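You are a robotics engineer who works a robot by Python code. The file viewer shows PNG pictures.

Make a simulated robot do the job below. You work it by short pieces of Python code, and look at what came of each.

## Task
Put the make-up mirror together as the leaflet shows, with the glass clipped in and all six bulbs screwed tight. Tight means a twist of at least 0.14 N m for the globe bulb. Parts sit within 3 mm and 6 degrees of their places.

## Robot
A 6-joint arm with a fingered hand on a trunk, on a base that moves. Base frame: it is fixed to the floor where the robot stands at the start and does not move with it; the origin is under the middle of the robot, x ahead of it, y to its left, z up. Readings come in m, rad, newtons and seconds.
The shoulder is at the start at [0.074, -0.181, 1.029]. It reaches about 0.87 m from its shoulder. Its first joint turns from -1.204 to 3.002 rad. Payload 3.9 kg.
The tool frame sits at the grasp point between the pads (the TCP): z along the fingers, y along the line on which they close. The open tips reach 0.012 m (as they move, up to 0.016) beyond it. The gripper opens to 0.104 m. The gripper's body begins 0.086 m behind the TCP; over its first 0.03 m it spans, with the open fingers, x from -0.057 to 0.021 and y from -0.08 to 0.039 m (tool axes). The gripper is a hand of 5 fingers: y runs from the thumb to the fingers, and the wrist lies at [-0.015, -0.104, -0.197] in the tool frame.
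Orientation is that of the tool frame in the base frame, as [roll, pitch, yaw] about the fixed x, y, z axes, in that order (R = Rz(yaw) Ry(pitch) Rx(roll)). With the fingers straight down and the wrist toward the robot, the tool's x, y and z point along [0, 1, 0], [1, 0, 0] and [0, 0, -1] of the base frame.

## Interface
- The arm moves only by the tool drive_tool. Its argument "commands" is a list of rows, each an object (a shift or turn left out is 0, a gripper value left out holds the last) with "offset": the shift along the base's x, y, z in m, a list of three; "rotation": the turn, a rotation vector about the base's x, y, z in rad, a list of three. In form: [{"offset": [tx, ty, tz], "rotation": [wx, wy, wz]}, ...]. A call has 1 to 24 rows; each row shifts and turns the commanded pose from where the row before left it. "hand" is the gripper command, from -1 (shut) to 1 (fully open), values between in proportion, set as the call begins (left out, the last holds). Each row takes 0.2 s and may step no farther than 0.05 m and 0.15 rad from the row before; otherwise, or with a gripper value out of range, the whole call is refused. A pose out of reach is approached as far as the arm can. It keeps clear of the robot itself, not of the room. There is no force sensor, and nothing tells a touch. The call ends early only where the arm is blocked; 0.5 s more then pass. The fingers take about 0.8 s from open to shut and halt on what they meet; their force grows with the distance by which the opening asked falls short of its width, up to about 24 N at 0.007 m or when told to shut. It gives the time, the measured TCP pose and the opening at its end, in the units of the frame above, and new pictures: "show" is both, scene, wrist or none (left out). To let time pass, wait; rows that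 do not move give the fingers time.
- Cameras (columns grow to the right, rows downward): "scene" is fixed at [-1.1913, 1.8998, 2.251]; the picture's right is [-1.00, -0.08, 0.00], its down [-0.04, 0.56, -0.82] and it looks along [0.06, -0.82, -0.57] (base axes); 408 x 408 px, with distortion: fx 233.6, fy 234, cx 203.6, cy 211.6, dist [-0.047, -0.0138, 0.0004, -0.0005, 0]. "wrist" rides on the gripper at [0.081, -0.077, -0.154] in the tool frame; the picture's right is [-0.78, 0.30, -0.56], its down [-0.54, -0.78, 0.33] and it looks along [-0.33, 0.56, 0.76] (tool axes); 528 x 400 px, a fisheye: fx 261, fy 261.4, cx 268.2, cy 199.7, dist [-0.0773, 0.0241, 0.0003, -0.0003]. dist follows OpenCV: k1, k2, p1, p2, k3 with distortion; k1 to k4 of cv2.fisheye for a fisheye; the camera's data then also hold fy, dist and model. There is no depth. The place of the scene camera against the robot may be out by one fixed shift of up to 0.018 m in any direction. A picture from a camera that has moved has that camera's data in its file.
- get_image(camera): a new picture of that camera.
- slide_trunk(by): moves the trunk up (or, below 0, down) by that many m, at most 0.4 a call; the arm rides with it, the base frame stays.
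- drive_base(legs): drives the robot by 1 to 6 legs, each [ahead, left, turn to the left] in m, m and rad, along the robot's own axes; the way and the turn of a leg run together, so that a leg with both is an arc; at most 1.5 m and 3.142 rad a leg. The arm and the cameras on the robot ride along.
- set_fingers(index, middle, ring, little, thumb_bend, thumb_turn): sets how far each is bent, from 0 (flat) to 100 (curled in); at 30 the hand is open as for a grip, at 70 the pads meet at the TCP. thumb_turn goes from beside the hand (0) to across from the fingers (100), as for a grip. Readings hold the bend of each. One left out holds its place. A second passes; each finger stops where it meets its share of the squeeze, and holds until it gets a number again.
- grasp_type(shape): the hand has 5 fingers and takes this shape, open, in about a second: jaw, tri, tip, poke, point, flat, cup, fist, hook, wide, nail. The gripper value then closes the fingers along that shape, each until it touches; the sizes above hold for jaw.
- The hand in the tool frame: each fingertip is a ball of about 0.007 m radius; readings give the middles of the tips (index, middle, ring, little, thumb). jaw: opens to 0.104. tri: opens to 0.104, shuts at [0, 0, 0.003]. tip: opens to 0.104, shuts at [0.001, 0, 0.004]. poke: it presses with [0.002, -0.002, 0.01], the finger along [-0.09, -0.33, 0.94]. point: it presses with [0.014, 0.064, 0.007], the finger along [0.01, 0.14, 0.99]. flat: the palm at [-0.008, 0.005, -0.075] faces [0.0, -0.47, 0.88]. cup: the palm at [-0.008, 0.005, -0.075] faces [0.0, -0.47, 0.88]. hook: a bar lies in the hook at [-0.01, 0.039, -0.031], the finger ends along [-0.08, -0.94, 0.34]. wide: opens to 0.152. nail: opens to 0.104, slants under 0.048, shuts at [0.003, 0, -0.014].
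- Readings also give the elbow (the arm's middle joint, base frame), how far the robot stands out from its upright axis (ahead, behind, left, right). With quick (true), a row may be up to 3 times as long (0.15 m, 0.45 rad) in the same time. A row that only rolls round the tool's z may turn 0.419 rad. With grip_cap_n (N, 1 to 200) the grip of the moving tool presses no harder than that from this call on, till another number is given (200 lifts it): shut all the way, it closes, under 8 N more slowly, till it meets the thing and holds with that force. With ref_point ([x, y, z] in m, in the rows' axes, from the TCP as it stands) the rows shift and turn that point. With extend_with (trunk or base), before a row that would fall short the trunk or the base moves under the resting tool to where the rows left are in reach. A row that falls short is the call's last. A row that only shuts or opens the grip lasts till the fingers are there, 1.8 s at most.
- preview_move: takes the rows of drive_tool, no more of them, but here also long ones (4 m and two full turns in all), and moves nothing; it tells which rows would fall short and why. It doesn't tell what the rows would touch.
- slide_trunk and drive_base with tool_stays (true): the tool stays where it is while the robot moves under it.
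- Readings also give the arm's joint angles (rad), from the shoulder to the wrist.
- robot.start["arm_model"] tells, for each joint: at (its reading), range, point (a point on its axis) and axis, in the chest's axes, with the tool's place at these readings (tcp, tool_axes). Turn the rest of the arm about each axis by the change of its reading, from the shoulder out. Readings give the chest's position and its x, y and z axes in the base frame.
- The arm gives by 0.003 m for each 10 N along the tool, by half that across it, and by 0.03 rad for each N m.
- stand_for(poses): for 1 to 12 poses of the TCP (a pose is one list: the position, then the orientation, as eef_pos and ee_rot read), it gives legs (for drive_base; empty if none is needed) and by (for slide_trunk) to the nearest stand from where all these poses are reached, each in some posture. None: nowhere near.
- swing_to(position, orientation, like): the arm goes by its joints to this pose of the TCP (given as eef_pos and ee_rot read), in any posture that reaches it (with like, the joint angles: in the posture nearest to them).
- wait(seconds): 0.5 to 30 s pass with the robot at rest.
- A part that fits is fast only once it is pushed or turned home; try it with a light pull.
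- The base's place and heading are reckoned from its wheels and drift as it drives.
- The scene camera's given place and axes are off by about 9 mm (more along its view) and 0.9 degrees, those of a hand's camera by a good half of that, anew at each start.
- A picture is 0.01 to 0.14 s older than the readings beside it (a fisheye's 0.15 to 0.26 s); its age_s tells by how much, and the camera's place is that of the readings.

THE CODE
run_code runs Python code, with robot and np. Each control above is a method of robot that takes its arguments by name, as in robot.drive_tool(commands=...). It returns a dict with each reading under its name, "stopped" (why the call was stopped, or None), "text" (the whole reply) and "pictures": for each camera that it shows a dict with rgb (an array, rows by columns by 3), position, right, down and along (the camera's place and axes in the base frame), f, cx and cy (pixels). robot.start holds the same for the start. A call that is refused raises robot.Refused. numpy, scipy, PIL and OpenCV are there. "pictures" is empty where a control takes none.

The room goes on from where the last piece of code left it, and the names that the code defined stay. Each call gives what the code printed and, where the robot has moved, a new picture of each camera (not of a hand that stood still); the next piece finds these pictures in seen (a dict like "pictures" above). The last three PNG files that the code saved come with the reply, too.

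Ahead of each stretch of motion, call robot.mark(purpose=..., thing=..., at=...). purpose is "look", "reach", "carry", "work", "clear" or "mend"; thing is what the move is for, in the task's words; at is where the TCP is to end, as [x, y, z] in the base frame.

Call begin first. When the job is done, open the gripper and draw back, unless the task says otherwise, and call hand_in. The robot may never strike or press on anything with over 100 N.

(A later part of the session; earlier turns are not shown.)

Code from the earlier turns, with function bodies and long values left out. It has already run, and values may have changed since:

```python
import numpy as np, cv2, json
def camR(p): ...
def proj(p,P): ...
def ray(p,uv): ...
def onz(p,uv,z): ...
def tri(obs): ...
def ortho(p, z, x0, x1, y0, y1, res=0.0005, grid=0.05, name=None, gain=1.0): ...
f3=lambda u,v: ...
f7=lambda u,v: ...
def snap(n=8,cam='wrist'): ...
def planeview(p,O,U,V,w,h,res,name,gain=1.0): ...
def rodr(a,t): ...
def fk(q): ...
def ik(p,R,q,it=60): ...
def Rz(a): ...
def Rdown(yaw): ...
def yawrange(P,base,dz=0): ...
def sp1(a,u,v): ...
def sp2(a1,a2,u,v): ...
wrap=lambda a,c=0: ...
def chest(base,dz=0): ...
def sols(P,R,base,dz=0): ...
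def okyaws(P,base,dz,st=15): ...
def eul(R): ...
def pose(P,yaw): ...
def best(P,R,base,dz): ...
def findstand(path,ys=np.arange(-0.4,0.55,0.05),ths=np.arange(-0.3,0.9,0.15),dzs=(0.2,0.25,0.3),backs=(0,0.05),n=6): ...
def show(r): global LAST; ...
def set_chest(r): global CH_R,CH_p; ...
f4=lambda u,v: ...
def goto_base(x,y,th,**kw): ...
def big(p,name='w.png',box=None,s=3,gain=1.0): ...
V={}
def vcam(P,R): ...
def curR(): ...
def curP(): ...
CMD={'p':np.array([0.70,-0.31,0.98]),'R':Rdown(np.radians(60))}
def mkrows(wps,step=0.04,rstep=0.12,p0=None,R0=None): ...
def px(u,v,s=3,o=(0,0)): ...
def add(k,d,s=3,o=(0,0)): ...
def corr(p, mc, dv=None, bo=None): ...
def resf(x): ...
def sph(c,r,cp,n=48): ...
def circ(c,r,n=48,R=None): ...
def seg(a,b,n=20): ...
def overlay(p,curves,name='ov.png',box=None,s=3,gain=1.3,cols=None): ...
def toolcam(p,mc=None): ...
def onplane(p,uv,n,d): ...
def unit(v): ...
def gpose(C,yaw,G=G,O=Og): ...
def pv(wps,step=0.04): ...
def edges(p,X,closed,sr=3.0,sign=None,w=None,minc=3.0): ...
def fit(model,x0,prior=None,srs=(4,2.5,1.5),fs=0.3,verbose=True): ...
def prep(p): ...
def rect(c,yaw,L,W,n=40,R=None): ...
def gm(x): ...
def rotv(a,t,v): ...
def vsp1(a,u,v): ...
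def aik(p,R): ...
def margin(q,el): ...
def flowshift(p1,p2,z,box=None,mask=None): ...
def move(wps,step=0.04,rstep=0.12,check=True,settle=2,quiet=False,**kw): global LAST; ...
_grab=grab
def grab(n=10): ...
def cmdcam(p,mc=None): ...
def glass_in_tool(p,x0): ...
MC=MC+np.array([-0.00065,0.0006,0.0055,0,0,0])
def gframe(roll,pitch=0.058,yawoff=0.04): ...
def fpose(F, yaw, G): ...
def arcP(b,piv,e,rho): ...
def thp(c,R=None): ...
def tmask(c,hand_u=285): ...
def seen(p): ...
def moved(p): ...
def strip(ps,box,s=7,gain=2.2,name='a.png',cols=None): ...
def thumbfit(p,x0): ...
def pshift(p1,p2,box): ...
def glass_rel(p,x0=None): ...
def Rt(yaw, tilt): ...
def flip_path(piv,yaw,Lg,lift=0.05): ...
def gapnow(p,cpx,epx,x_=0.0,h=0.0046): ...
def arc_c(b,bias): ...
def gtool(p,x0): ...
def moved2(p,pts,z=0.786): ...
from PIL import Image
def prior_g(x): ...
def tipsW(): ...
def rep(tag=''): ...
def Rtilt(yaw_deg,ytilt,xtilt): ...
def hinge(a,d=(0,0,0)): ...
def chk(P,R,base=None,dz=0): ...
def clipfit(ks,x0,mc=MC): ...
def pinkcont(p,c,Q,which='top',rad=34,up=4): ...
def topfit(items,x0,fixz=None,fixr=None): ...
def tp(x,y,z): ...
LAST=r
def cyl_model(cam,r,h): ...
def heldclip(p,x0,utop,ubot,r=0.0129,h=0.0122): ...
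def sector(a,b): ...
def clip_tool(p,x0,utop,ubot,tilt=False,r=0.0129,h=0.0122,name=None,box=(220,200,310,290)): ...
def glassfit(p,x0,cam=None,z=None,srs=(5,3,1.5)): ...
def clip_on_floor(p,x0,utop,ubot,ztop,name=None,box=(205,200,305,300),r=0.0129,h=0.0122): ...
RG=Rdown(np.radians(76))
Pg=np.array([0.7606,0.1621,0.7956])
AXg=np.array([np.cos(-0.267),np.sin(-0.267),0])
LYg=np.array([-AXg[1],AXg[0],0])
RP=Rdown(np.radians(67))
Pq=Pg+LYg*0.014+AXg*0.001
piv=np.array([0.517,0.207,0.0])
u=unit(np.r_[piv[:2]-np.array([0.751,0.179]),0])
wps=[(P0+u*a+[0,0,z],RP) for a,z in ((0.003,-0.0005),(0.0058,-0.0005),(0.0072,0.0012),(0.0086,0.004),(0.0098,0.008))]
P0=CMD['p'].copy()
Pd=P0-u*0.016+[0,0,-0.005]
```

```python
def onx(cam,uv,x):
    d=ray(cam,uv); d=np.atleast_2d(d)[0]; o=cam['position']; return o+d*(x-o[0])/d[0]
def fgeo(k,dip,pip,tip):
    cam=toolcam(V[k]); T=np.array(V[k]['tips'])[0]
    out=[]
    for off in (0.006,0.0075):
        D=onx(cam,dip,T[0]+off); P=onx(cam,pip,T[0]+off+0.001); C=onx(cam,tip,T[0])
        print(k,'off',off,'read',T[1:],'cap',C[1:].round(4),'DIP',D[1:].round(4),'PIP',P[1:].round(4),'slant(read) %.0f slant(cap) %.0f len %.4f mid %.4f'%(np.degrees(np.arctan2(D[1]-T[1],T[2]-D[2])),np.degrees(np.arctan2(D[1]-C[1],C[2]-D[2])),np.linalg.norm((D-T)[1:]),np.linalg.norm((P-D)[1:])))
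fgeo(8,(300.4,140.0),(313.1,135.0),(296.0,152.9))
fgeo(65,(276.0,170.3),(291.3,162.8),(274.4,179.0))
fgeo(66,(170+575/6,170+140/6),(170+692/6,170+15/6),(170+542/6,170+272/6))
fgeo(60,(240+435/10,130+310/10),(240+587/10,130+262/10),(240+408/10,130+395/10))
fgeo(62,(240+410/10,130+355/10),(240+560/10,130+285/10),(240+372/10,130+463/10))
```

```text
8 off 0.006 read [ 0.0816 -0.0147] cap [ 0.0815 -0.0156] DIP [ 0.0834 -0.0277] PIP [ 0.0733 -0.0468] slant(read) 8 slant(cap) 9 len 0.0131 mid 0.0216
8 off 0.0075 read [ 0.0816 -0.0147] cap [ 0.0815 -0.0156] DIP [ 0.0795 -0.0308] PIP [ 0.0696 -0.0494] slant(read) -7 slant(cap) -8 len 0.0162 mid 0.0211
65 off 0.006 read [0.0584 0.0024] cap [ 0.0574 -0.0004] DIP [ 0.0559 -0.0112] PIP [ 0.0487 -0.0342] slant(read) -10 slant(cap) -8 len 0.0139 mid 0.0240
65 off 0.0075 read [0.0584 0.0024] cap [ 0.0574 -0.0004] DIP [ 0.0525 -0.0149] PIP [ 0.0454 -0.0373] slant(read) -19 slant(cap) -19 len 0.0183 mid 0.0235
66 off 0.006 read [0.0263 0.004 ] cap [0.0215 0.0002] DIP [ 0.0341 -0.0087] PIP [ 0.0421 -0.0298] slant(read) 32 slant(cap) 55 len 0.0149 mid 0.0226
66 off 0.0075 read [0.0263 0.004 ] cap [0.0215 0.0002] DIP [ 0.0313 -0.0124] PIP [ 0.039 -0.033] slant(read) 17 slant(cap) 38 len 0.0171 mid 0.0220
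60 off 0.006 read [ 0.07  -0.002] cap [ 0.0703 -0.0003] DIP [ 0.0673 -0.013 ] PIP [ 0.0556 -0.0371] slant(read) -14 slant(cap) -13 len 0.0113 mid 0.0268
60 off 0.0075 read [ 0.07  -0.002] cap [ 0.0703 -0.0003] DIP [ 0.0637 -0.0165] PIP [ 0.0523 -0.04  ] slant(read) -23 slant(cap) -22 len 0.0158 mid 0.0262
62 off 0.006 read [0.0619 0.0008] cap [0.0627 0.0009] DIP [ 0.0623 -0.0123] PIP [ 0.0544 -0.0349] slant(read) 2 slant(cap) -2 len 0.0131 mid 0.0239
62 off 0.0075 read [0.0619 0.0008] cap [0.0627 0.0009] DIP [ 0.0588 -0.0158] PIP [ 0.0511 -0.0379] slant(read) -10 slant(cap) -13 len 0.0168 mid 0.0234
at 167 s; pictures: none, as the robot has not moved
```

```python
Rw=Rtilt(74.7,0.0,-0.06)
robot.mark(purpose='reach',thing='glass',at=[0.650,0.237,0.79])
move([(CMD['p']+[0,0,0.025],RP),(np.array([0.70,0.225,0.835]),Rw)],step=0.035,quiet=True,settle=0,hand=1)
r=robot.grasp_type(shape='wide'); LAST=r; print(LAST['fingertips'],LAST['finger_gap'])
move([(np.array([0.650,0.237,0.808]),Rw)],step=0.025,quiet=True,settle=3,hand=0.76,grip_cap_n=200); rep('above'); print(LAST['fingertips'],LAST['finger_gap'])
V[85]=grab(8)
xg2,c=glassfit(V[85],[0.644,0.244,0.7895,-0.267],z=0.7897,srs=(6,3,1.5)); print(xg2,np.degrees(xg2[3]))
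W=CMD['p']+np.array(LAST['fingertips'])@CMD['R'].T
overlay(c,rect(np.r_[xg2[:2],0.7897],xg2[3],0.228,0.138)+[sph(W[0],0.0063,c['position']),sph(W[1],0.0063,c['position']),sph(W[4],0.0076,c['position'])],'b.png',box=(40,50,420,400),s=3,gain=1.6)
ortho(c,0.788,0.48,0.82,0.08,0.40,res=0.0004,grid=0.02,name='o.png',gain=1.6)
```

```text
[[0.0055, 0.0818, -0.0141], [-0.0115, 0.0819, -0.0113], [-0.0275, 0.0738, -0.012], [-0.0457, 0.0717, -0.0311], [-0.0011, -0.0825, -0.0137]] 0.1514
above t 171.2 tcp [0.6515 0.2372 0.8079] cmd [0.65  0.237 0.808] ytilt 0.0016/0.0000 bend [22.0, 22.0, 20.0, 12.0, 0.0, 100.0]
   tool idx [ 0.006   0.0735 -0.007 ] mid [-0.0112  0.0742 -0.0048] ring [-0.0271  0.0753 -0.0094] th [ 0.0002 -0.0746 -0.0073]
   world idx [0.6647 0.3098 0.8147] mid [0.6816 0.3059 0.8135] ring [0.6969 0.3028 0.819 ] th [0.6312 0.1654 0.8151] d 0.1482
[[0.006, 0.0735, -0.007], [-0.0112, 0.0742, -0.0048], [-0.0271, 0.0753, -0.0094], [-0.0432, 0.0705, -0.0292], [0.0002, -0.0746, -0.0073]] 0.1332
fit n 122 med px 0.261 inl 0.84
[ 0.644   0.2437  0.7835 -0.2585] -14.80827592321947
at 171 s; pictures: scene, wrist, b.png, o.png
```

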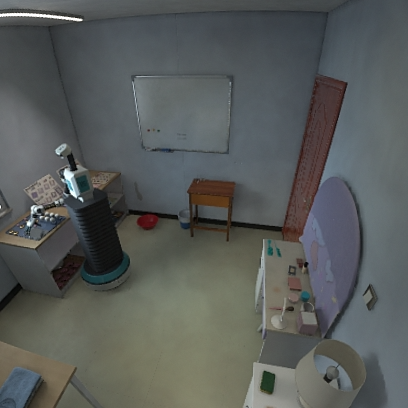

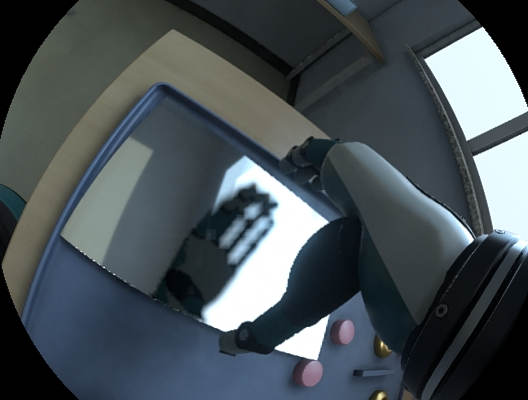

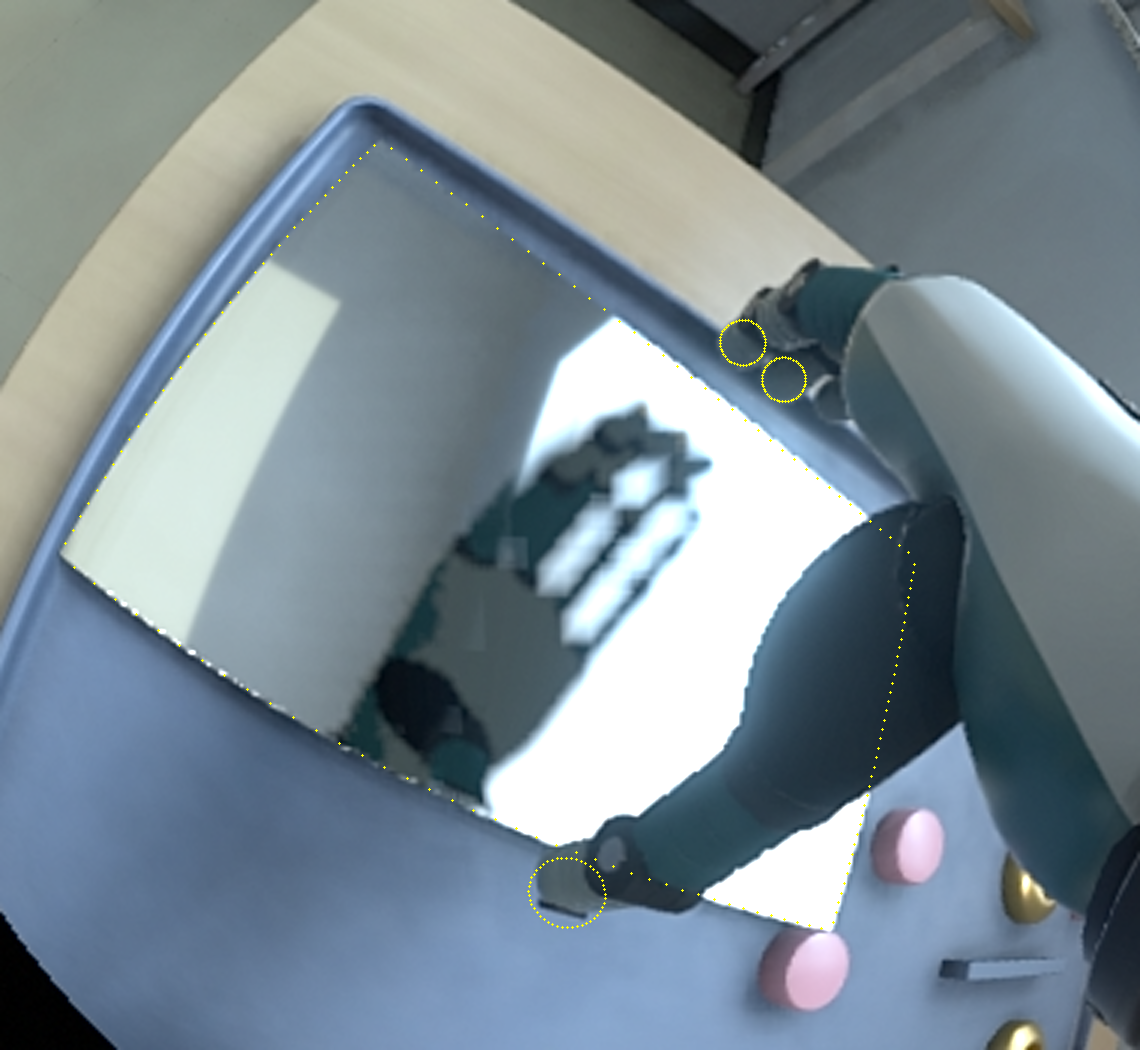

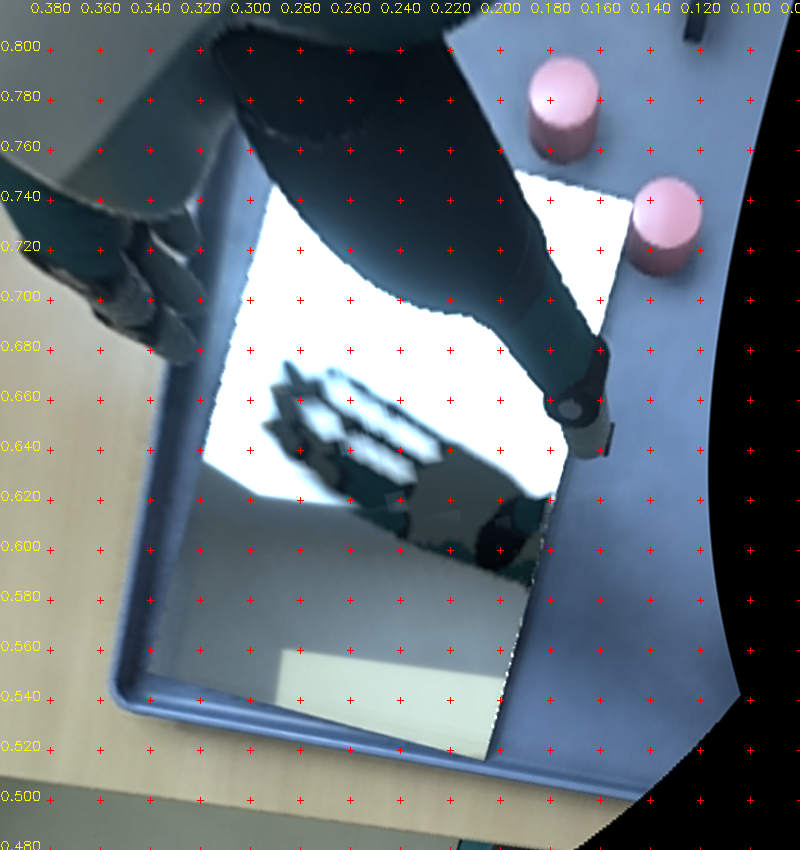

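```python
gy=xg2[3]; AXg=np.array([np.cos(gy),np.sin(gy),0]); LYg=np.array([-AXg[1],AXg[0],0]); gc=np.r_[xg2[:2],0]
Rw=Rtilt(np.degrees(gy)+90,0.015,-0.10)
fm=np.array([-0.0026,0.0738,-0.006])
Pw=gc+AXg*0.008+LYg*0.0682+[0,0,0.7918]-Rw@fm; print(Pw)
move([(Pw+[0,0,0.006],Rw,0.012),(Pw,Rw,0.006)],quiet=True,settle=2); rep('down')
V[86]=grab(6)
def lat(tag=''):
    W=tipsW(); print(tag,'lateral (mm from centre line) idx,mid,ring,lit,th',((W-gc)@LYg*1000).round(1),'z',W[:,2].round(4),'gap',LAST['finger_gap'])
lat()
big(V[86],'a.png',box=(250,120,360,210),s=10,gain=1.8); big(V[86],'b.png',box=(185,305,295,385),s=10,gain=2.2)
```

```text
[0.6484 0.2368 0.7845]
down t 172.5 tcp [0.6489 0.2376 0.7875] cmd [0.6484 0.2368 0.7845] ytilt 0.0175/0.0150 bend [21.0, 22.0, 20.0, 12.0, 0.0, 100.0]
   tool idx [ 0.006   0.0746 -0.0065] mid [-0.011   0.0736 -0.0055] ring [-0.0271  0.0753 -0.0094] th [ 0.0002 -0.0746 -0.0073]
   world idx [0.6613 0.3114 0.7947] mid [0.6775 0.3061 0.7954] ring [0.693  0.3037 0.8009] th [0.6292 0.1655 0.7934] d 0.1493
 lateral (mm from centre line) idx,mid,ring,lit,th [ 69.8  68.9  70.5  65.4 -79.4] z [0.7947 0.7954 0.8009 0.8221 0.7934] gap 0.1341
at 173 s; pictures: scene, wrist, a.png, b.png
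```

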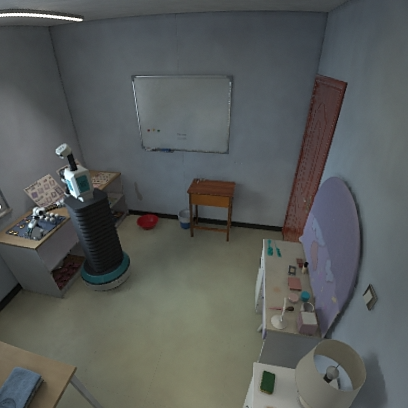

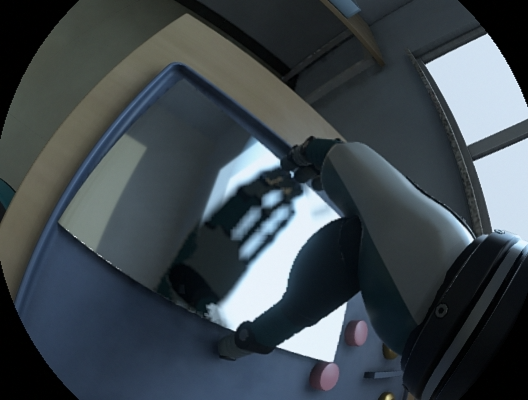

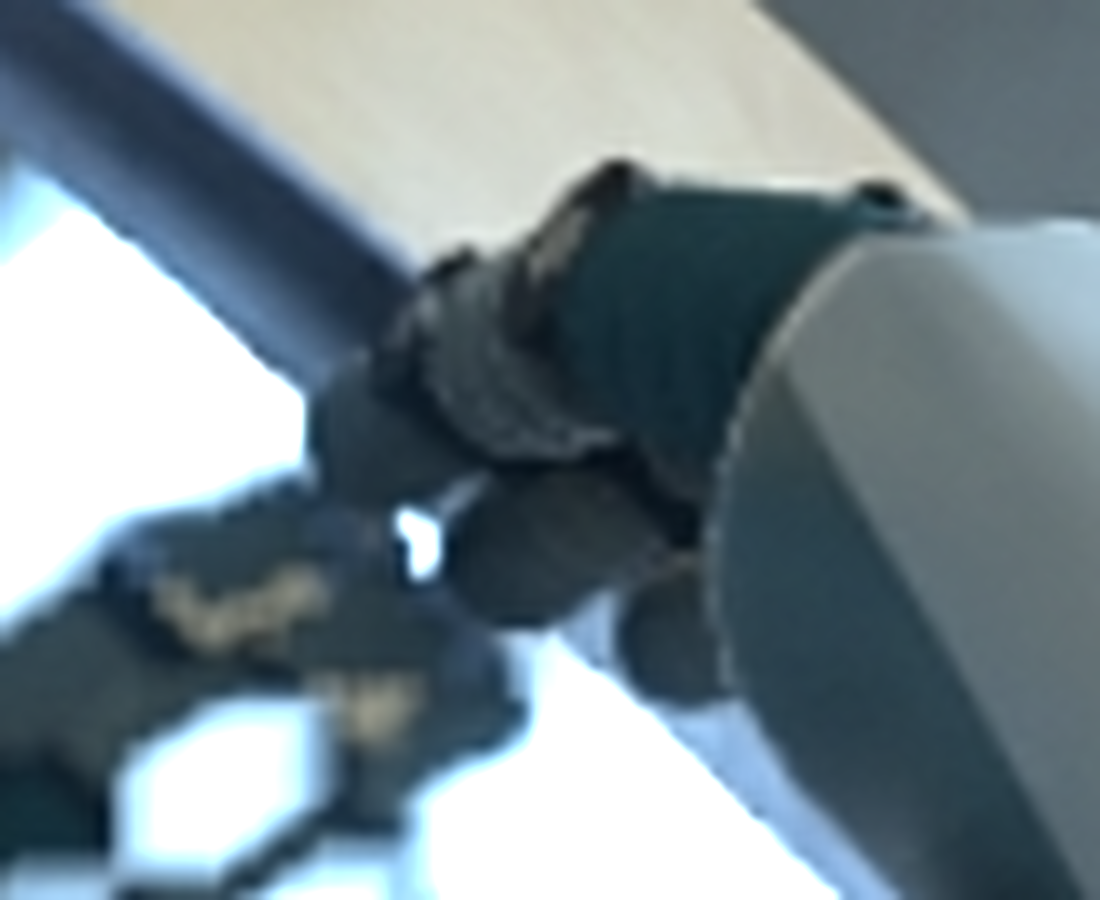

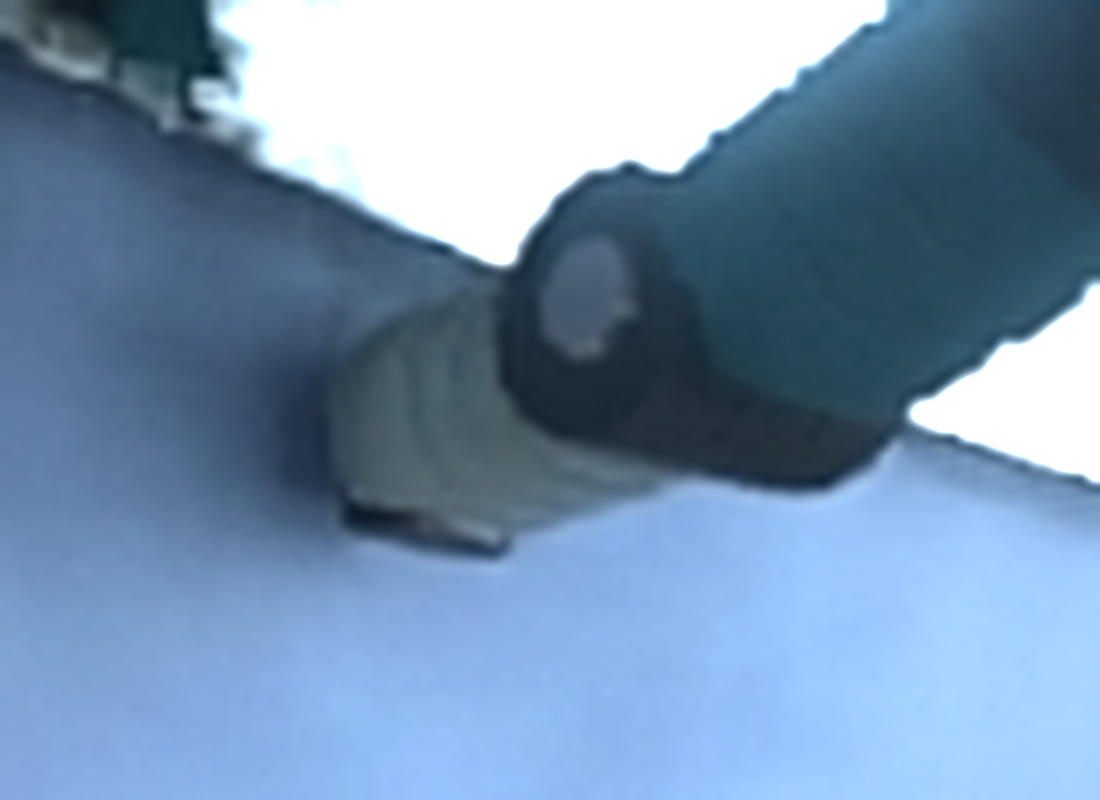

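```python
robot.mark(purpose='work',thing='glass',at=Pw.tolist())
move([(Pw+[0,0,0.002],Rw)],quiet=True,settle=4,hand=0.47); rep('closed'); lat()
V[87]=grab(6)
big(V[87],'a.png',box=(250,120,360,210),s=10,gain=1.8); big(V[87],'b.png',box=(185,305,295,385),s=10,gain=2.2)
xx,c=glassfit(V[87],xg2,cam=corr(V[87],MC),z=0.7897,srs=(5,3,1.5)); print('glass shift along,lat',(np.r_[xx[:2],0]-gc)@AXg,(np.r_[xx[:2],0]-gc)@LYg,np.degrees(xx[3]))
xx,c=glassfit(V[86],xg2,cam=corr(V[86],MC),z=0.7897,srs=(5,3,1.5)); print('before',(np.r_[xx[:2],0]-gc)@AXg,(np.r_[xx[:2],0]-gc)@LYg,np.degrees(xx[3]))
```

```text
closed t 174.0 tcp [0.6481 0.2377 0.7882] cmd [0.6484 0.2368 0.7865] ytilt 0.0195/0.0150 bend [25.0, 23.0, 27.0, 27.0, 0.0, 98.0]
   tool idx [ 0.0061  0.0687 -0.0045] mid [-0.0109  0.0719 -0.0027] ring [-0.0271  0.064  -0.0012] th [-0.0003 -0.0692 -0.0043]
   world idx [0.659  0.3058 0.7934] mid [0.6763 0.3046 0.7934] ring [0.6901 0.2928 0.7934] th [0.6306 0.1707 0.7912] d 0.138
 lateral (mm from centre line) idx,mid,ring,lit,th [ 63.8  67.1  59.3  53.2 -74. ] z [0.7934 0.7934 0.7934 0.8146 0.7912] gap 0.1243
fit n 115 med px 0.137 inl 0.87
glass shift along,lat 0.0011639552124809585 0.0008740384759784244 -14.941255738046433
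fit n 121 med px 0.175 inl 0.78
before 0.0022983143111207434 0.00029807190560496945 -15.000658740574021
at 174 s; pictures: scene, wrist, a.png, b.png
```

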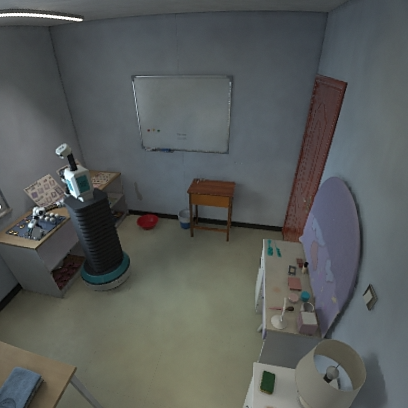

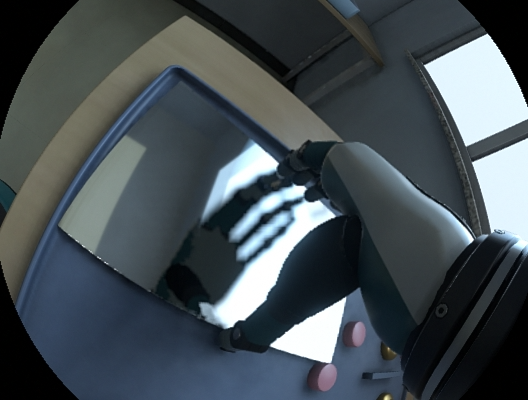

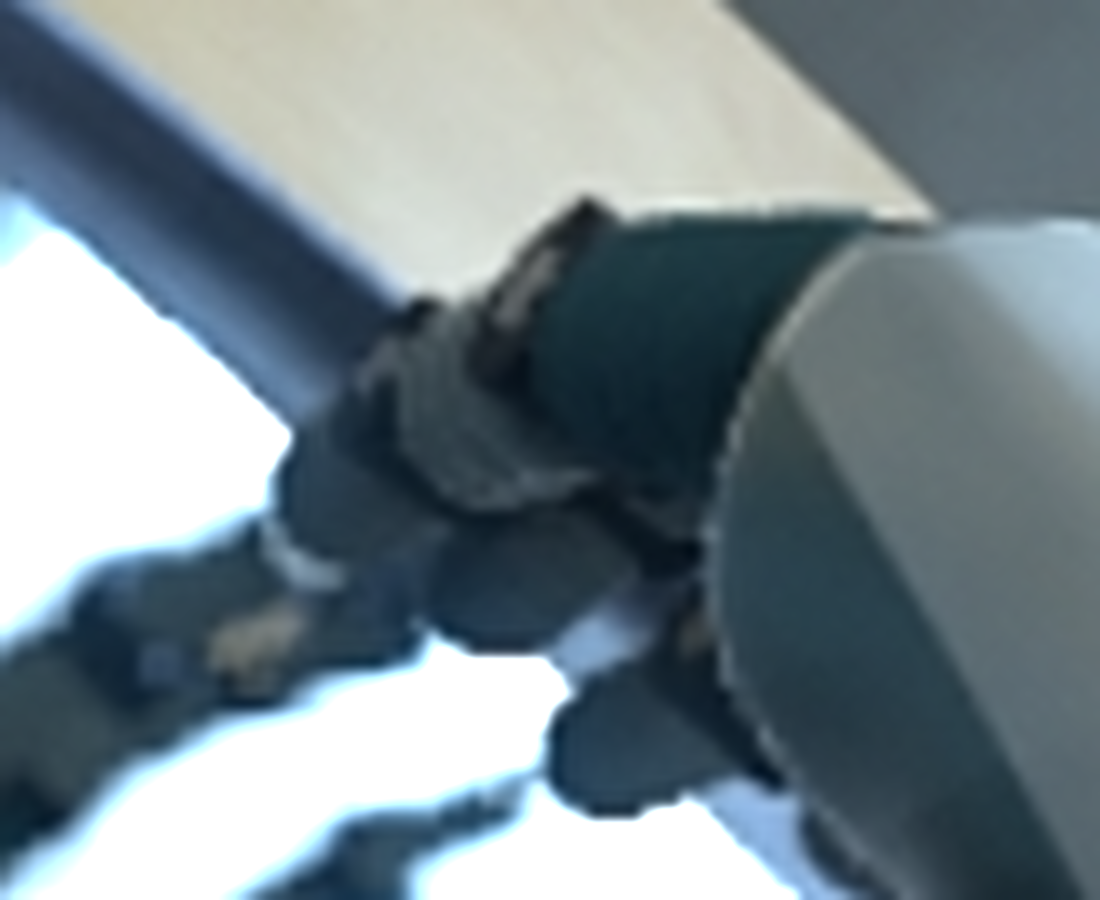

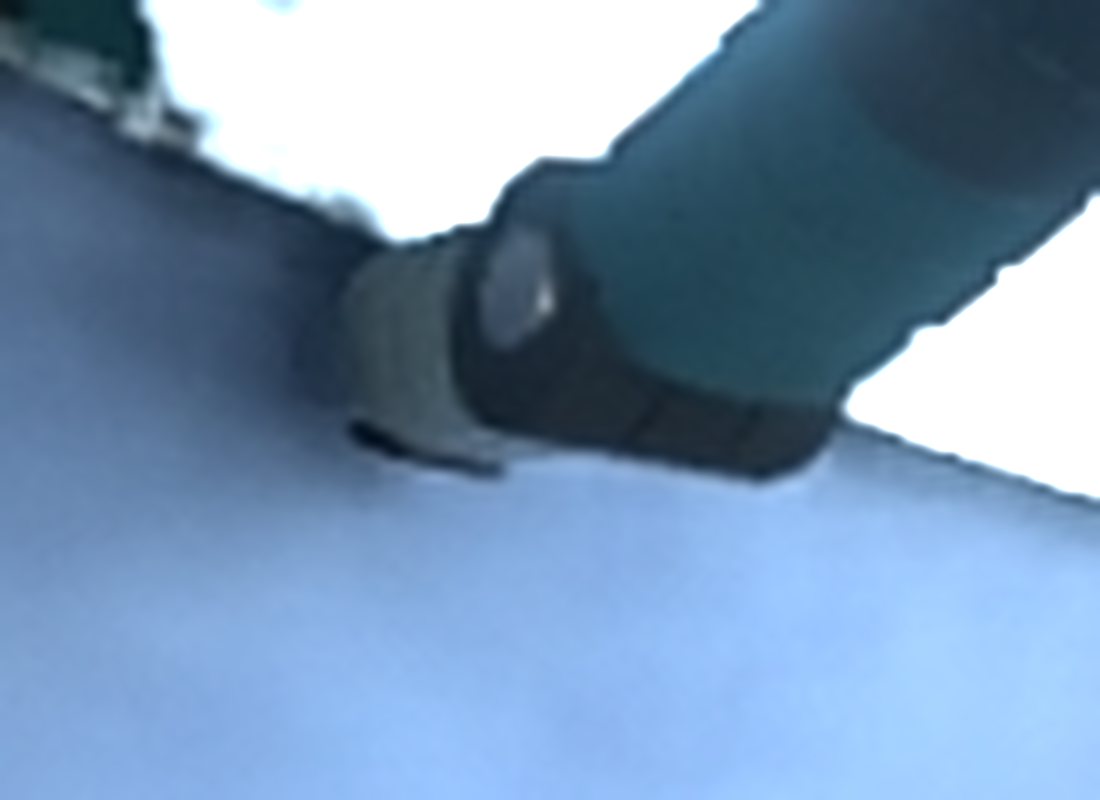

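```python
R1=CMD['R'].copy(); P1=CMD['p'].copy(); THt=np.array([0.0,-0.0692,-0.0043]); th0=P1+R1@THt; AX=AXg.copy()
wps=[hinge(0.012,(0,0,-0.0012)),hinge(0.03,(0,0,-0.0018)),hinge(0.055,(0,0,-0.002))]
move(wps,quiet=True,settle=2); rep('tipped'); lat()
V[88]=grab(5)
def refl_dir(p,uv):
    c=corr(p,MC); d=np.atleast_2d(ray(c,uv))[0]; return d
def lampcorner(p,uv0):
    g=np.asarray(p['rgb'],np.float32).mean(2); c=np.array([[uv0]],np.float32)
    cv2.cornerSubPix(g,c,(5,5),(-1,-1),(3,40,0.01)); return c[0,0]
strip([V[87],V[88]],(40,60,400,400),s=2,gain=1.6,name='a.png')
big(V[88],'b.png',box=(250,120,360,210),s=10,gain=1.8)
```

```text
tipped t 175.5 tcp [0.6478 0.2361 0.7939] cmd [0.6485 0.2369 0.7883] ytilt 0.0523/0.0699 bend [29.0, 28.0, 30.0, 29.0, 38.0, 98.0]
   tool idx [0.0062 0.0634 0.0008] mid [-0.0113  0.0642  0.001 ] ring [-0.0264  0.0598  0.0003] th [-0.0012 -0.0646 -0.0006]
   world idx [0.6582 0.2989 0.7958] mid [0.6752 0.2951 0.7974] ring [0.6885 0.2869 0.7995] th [0.6323 0.1734 0.7912] d 0.1282
 lateral (mm from centre line) idx,mid,ring,lit,th [ 57.   57.7  53.2  50.2 -70.9] z [0.7958 0.7974 0.7995 0.8216 0.7912] gap 0.1139
at 176 s; pictures: scene, wrist, a.png, b.png
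```

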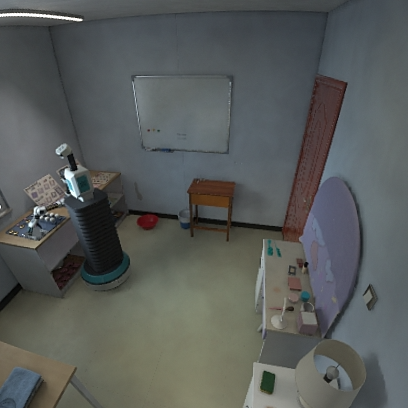

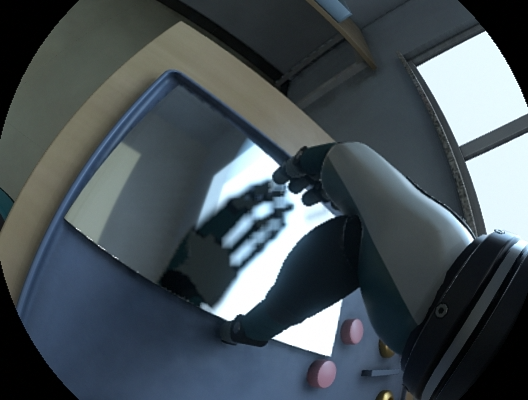

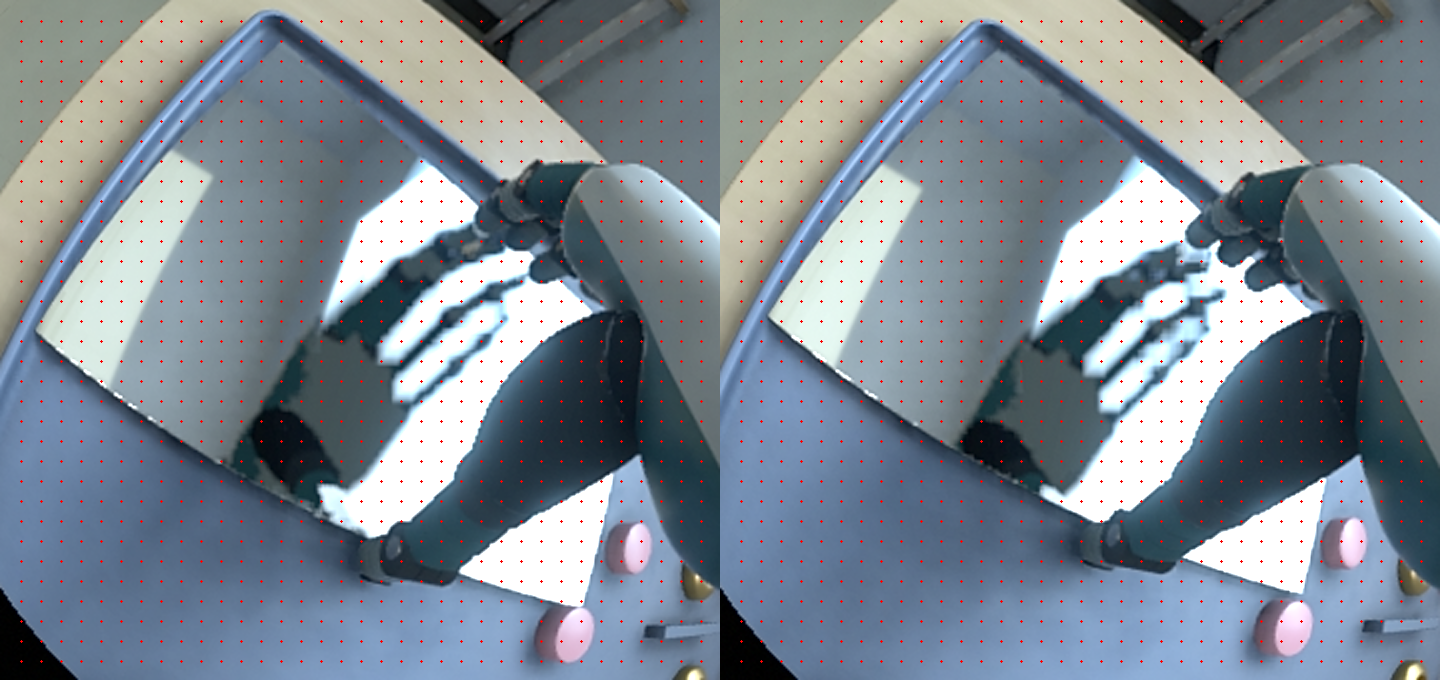

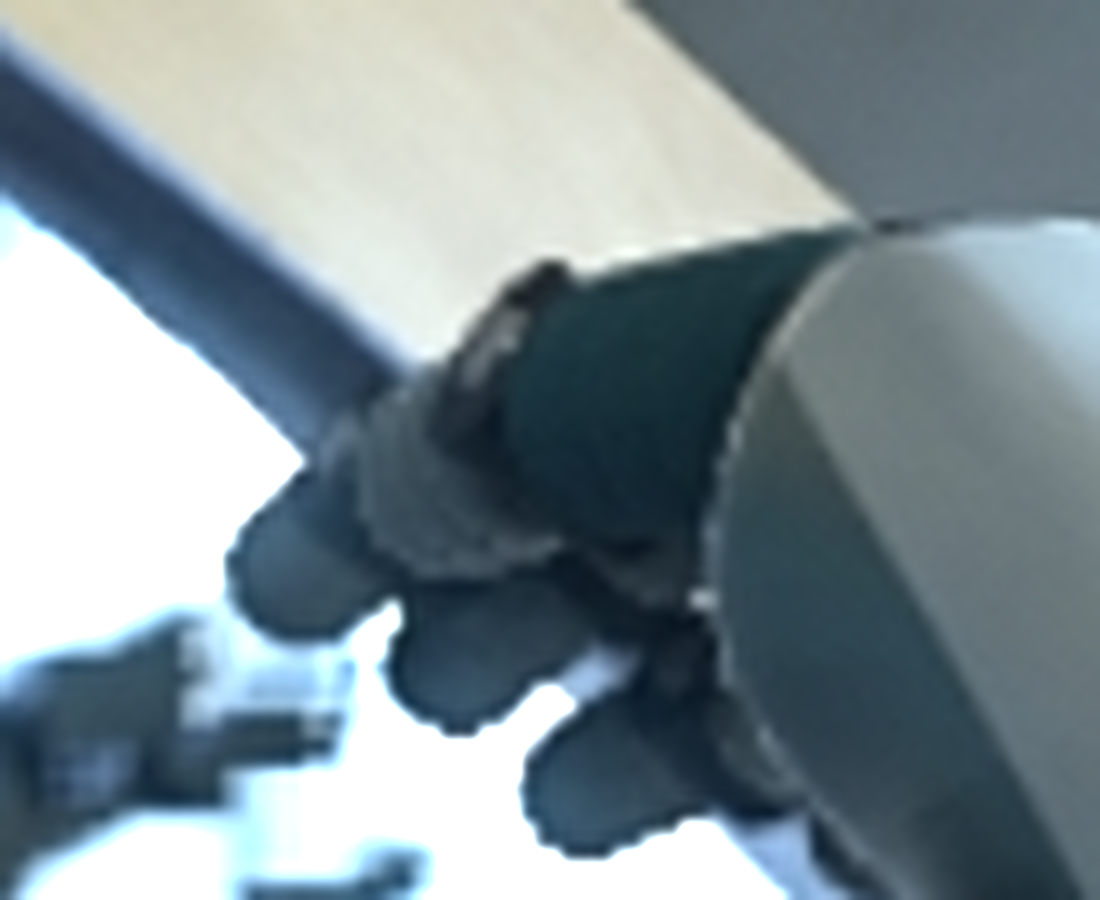

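```python
tiles=[]
for nm,Q in (('knob',[0.8885,-0.051,0.795]),('btn',[0.812,-0.066,0.795]),('c2',[0.776,0.058,0.793]),('c5',[0.857,0.265,0.793])):
    cand=[]
    for k in V:
        if not isinstance(V[k],dict) or 'tcp' not in V[k]: continue
        try: c=corr(V[k],MC)
        except Exception: continue
        u_,v_=proj(c,np.array(Q))[0]
        if 20<u_<508 and 15<v_<385 and np.hypot(u_-268,v_-200)<262:
            im=np.asarray(V[k]['rgb'],np.float32); val=im[int(v_)-3:int(v_)+4,int(u_)-3:int(u_)+4].mean()
            if not (u_>275 and 140<v_<330): cand.append((np.linalg.norm(c['position']-Q),k,u_,v_))
    cand.sort(); 
    pick=cand[::max(1,len(cand)//5)][:5]
    for d_,k,u_,v_ in pick:
        im=np.asarray(V[k]['rgb'],np.float32); pad=np.pad(im,((50,50),(50,50),(0,0))); u0,v0=int(u_)-32,int(v_)-32
        t=cv2.resize(pad[v0+50:v0+114,u0+50:u0+114],(300,300),interpolation=cv2.INTER_CUBIC); t=np.clip(t*1.6,0,255).astype(np.uint8).copy()
        cv2.putText(t,'%d %s'%(k,nm),(5,20),0,0.7,(255,255,0),2); tiles.append(t)
    while len(tiles)%5: tiles.append(np.zeros_like(tiles[0]))
Image.fromarray(np.vstack([np.hstack(tiles[i:i+5]) for i in range(0,len(tiles),5)])).save('a.png')
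strip([V[58],V[86],V[87],V[88]],(205,325,260,375),s=7,gain=2.4,name='b.png')
```

```text
at 176 s; pictures: a.png, b.png
```

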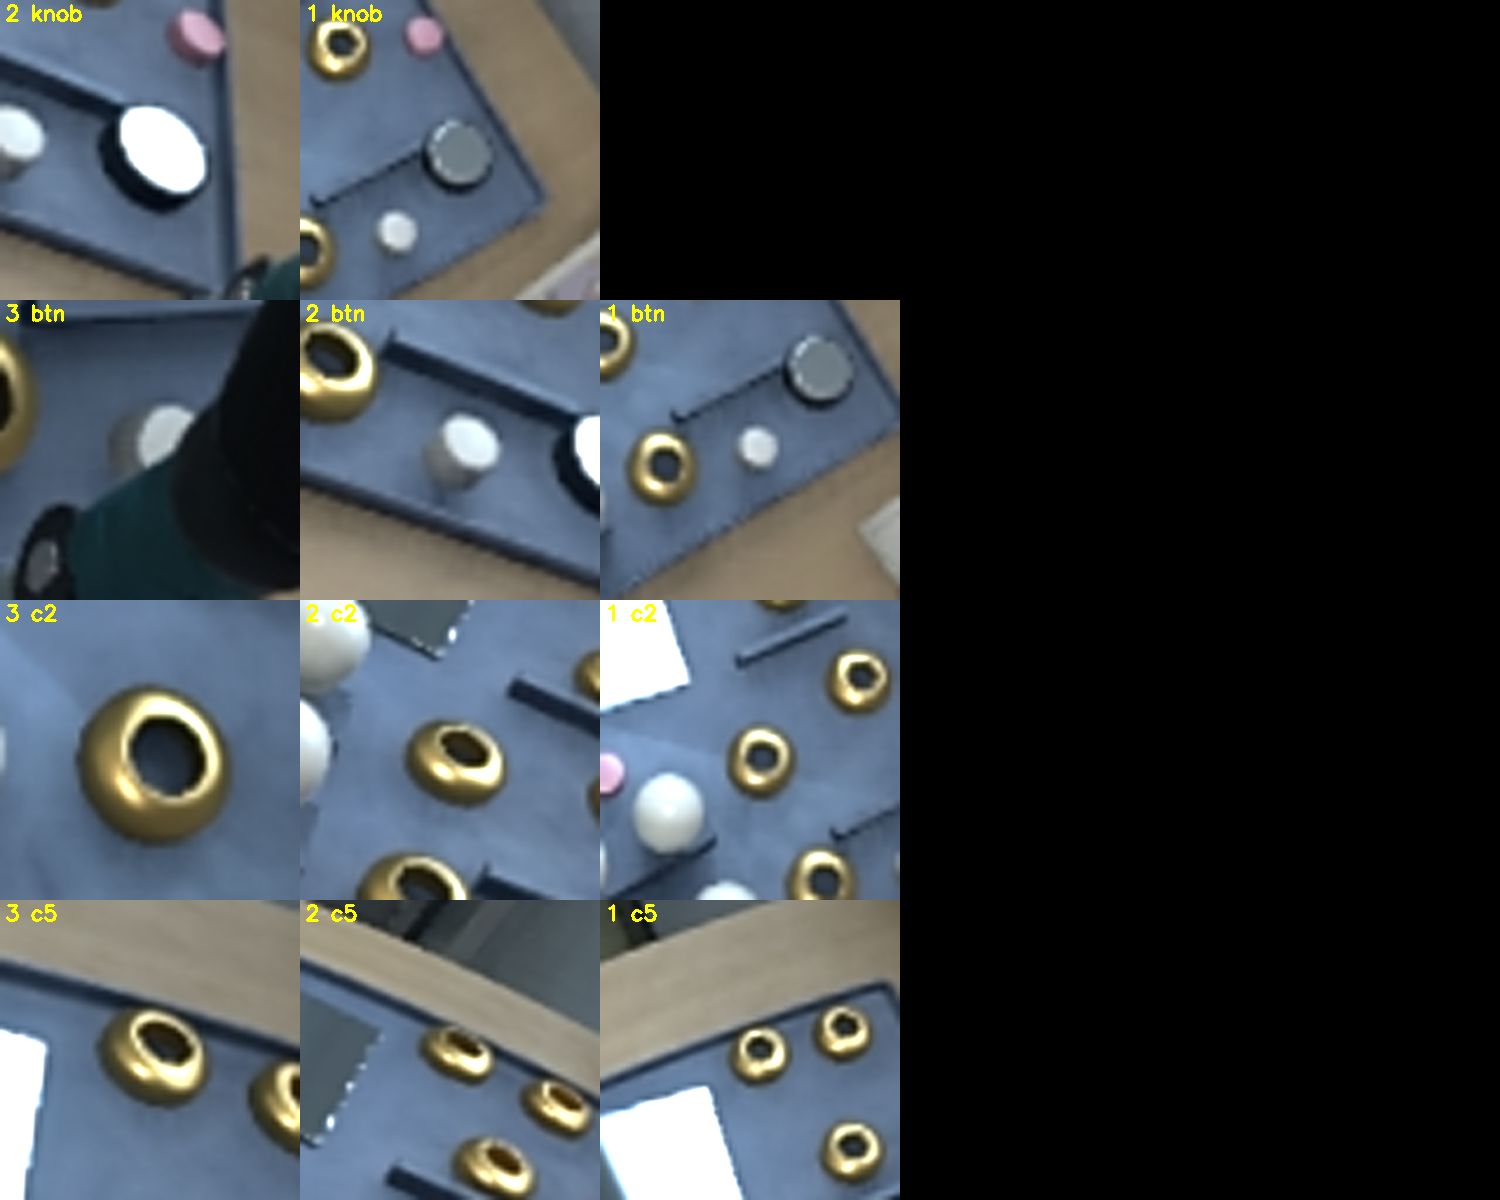

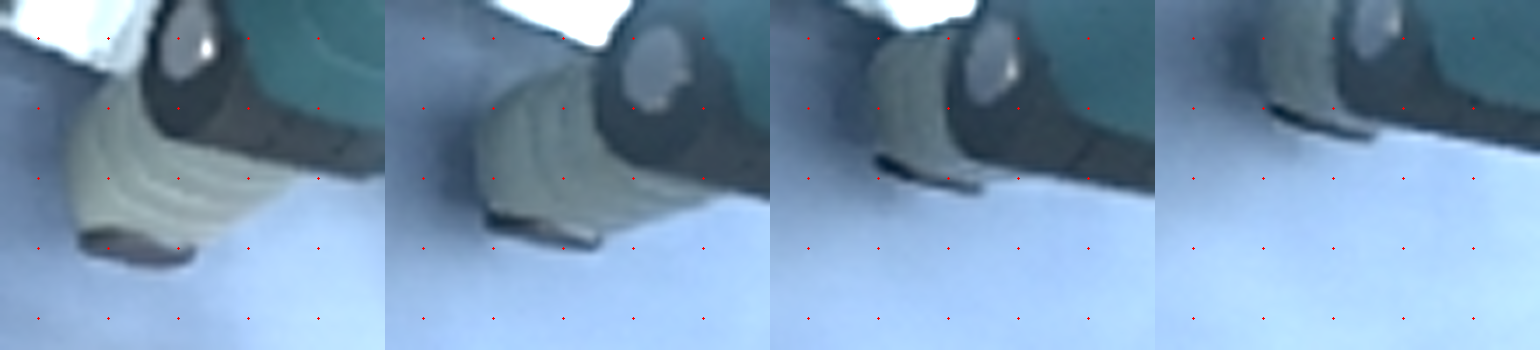

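```python
tiles=[]
for k,Q in ((74,[0.857,0.262,0.793]),(76,[0.870,0.058,0.793]),(79,[0.776,0.055,0.793]),(79,[0.870,0.058,0.793]),(84,[0.870,0.058,0.793]),(64,[0.776,0.055,0.793]),(65,[0.776,0.055,0.793]),(68,[0.776,0.055,0.793])):
    c=corr(V[k],MC); u_,v_=proj(c,np.array(Q))[0]
    im=np.asarray(V[k]['rgb'],np.float32); pad=np.pad(im,((60,60),(60,60),(0,0))); u0,v0=int(u_)-36,int(v_)-36
    t=cv2.resize(pad[v0+60:v0+132,u0+60:u0+132],(400,400),interpolation=cv2.INTER_CUBIC); t=np.clip(255*(t/255)**0.6*1.15,0,255).astype(np.uint8).copy()
    d=np.array(Q)-c['position']; cv2.putText(t,'%d el%.0f'%(k,np.degrees(np.arctan2(-d[2],np.hypot(*d[:2])))),(5,20),0,0.7,(255,255,0),2); tiles.append(t)
Image.fromarray(np.vstack([np.hstack(tiles[i:i+4]) for i in range(0,8,4)])).save('a.png')
Bv=np.array(LAST['robot x, y, heading'])
for yaw in (-10,20,50,80): 
    print(yaw,chk((0.888,-0.048,0.797),Rdown(np.radians(yaw))))
```

```text
code118:5: RuntimeWarning: invalid value encountered in power
  t=cv2.resize(pad[v0+60:v0+132,u0+60:u0+132],(400,400),interpolation=cv2.INTER_CUBIC); t=np.clip(255*(t/255)**0.6*1.15,0,255).astype(np.uint8).copy()
code118:5: RuntimeWarning: invalid value encountered in cast
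  t=cv2.resize(pad[v0+60:v0+132,u0+60:u0+132],(400,400),interpolation=cv2.INTER_CUBIC); t=np.clip(255*(t/255)**0.6*1.15,0,255).astype(np.uint8).copy()
Traceback (most recent call last):
  File "code88", line 3, in chk
    m,q,e=best(np.array(P,float),R,Bv if base is None else np.array(base),dz)
          ~~~~^^^^^^^^^^^^^^^^^^^^^^^^^^^^^^^^^^^^^^^^^^^^^^^^^^^^^^^^^^^^^^^
  File "code8", line 7, in best
    s=[(margin(q,el),q,el) for q,el in sols(P,R,base,dz) if q[5]<0 and (el[2]>0.90 or el[0]<0.36+0.12*el[1])]
                                       ~~~~^^^^^^^^^^^^^
  File "code5", line 31, in sols
    for q in aik(Rc.T@(np.array(P)-pc),Rc.T@R):
             ~~~^^^^^^^^^^^^^^^^^^^^^^^^^^^^^^
  File "code32", line 25, in aik
    if np.all(q[JI]>RG[JI,0]) and np.all(q[JI]<RG[JI,1]): out.append(q)
                    ~~^^^^^^
IndexError: index 3 is out of bounds for axis 0 with size 3
at 176 s; pictures: a.png
```

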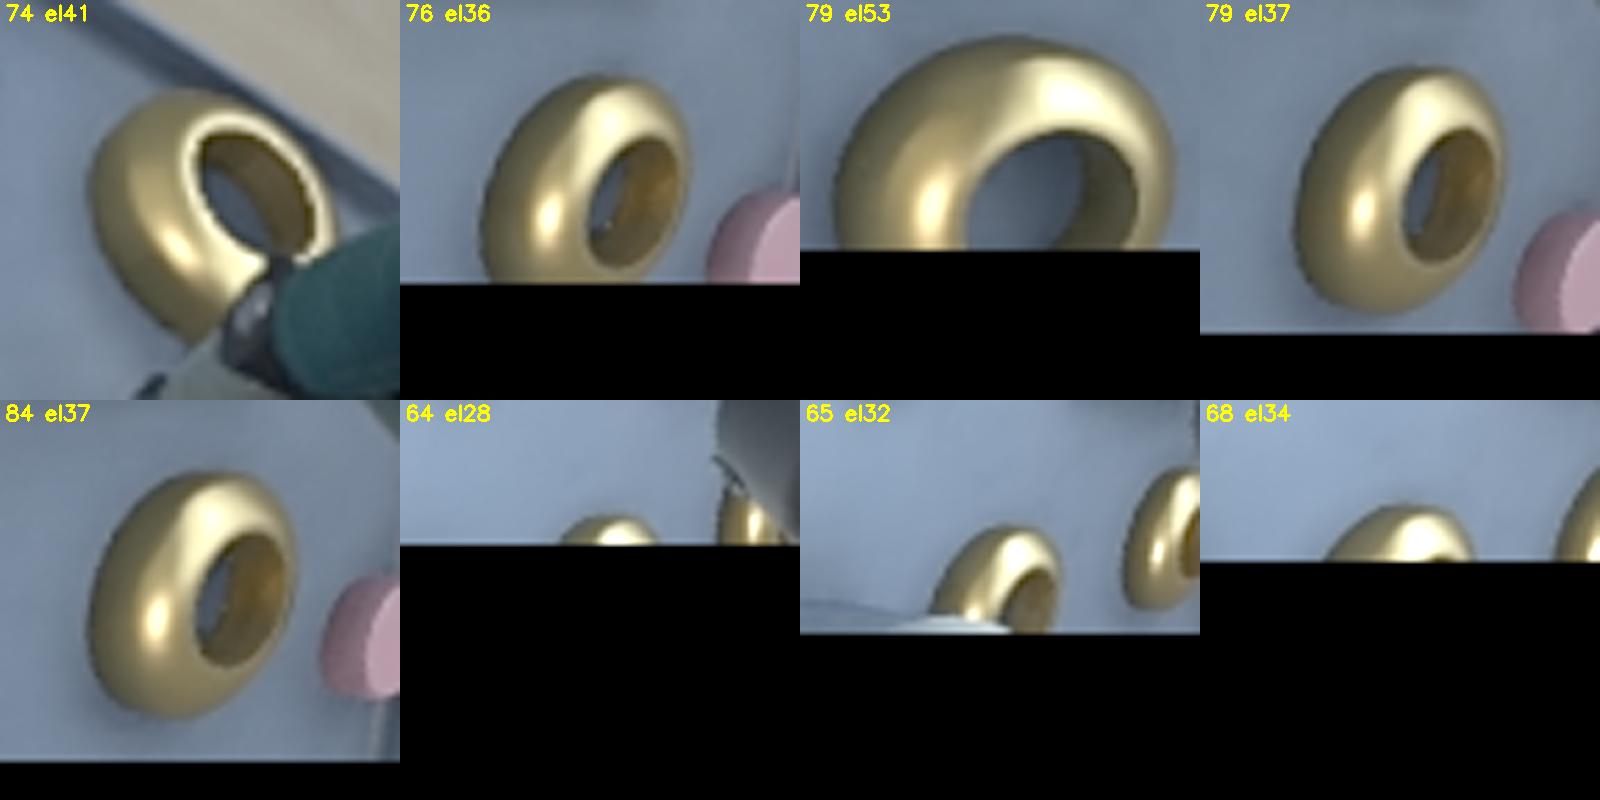

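```python
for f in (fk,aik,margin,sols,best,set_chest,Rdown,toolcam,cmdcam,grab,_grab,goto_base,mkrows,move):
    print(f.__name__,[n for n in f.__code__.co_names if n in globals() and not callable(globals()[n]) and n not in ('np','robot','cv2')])
am=robot.start['arm_model']; print(np.array(am['axis']),np.array(am['point']))
```

```text
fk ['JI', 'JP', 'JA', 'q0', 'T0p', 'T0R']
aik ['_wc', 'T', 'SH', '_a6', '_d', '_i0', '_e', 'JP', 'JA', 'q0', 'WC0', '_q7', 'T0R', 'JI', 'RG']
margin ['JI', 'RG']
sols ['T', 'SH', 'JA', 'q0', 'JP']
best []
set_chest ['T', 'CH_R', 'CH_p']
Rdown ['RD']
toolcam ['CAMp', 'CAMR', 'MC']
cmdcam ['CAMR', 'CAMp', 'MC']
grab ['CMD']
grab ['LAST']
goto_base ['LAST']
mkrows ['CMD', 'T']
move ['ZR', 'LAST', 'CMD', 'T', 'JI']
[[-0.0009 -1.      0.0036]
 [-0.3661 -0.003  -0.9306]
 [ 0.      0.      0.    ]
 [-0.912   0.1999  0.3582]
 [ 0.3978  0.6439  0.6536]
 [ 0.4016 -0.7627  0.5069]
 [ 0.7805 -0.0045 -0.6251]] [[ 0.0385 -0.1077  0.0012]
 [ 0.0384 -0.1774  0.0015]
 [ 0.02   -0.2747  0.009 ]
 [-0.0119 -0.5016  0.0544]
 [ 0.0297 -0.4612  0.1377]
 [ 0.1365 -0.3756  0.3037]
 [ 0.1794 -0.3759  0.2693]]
at 176 s; pictures: none, as the robot has not moved
```

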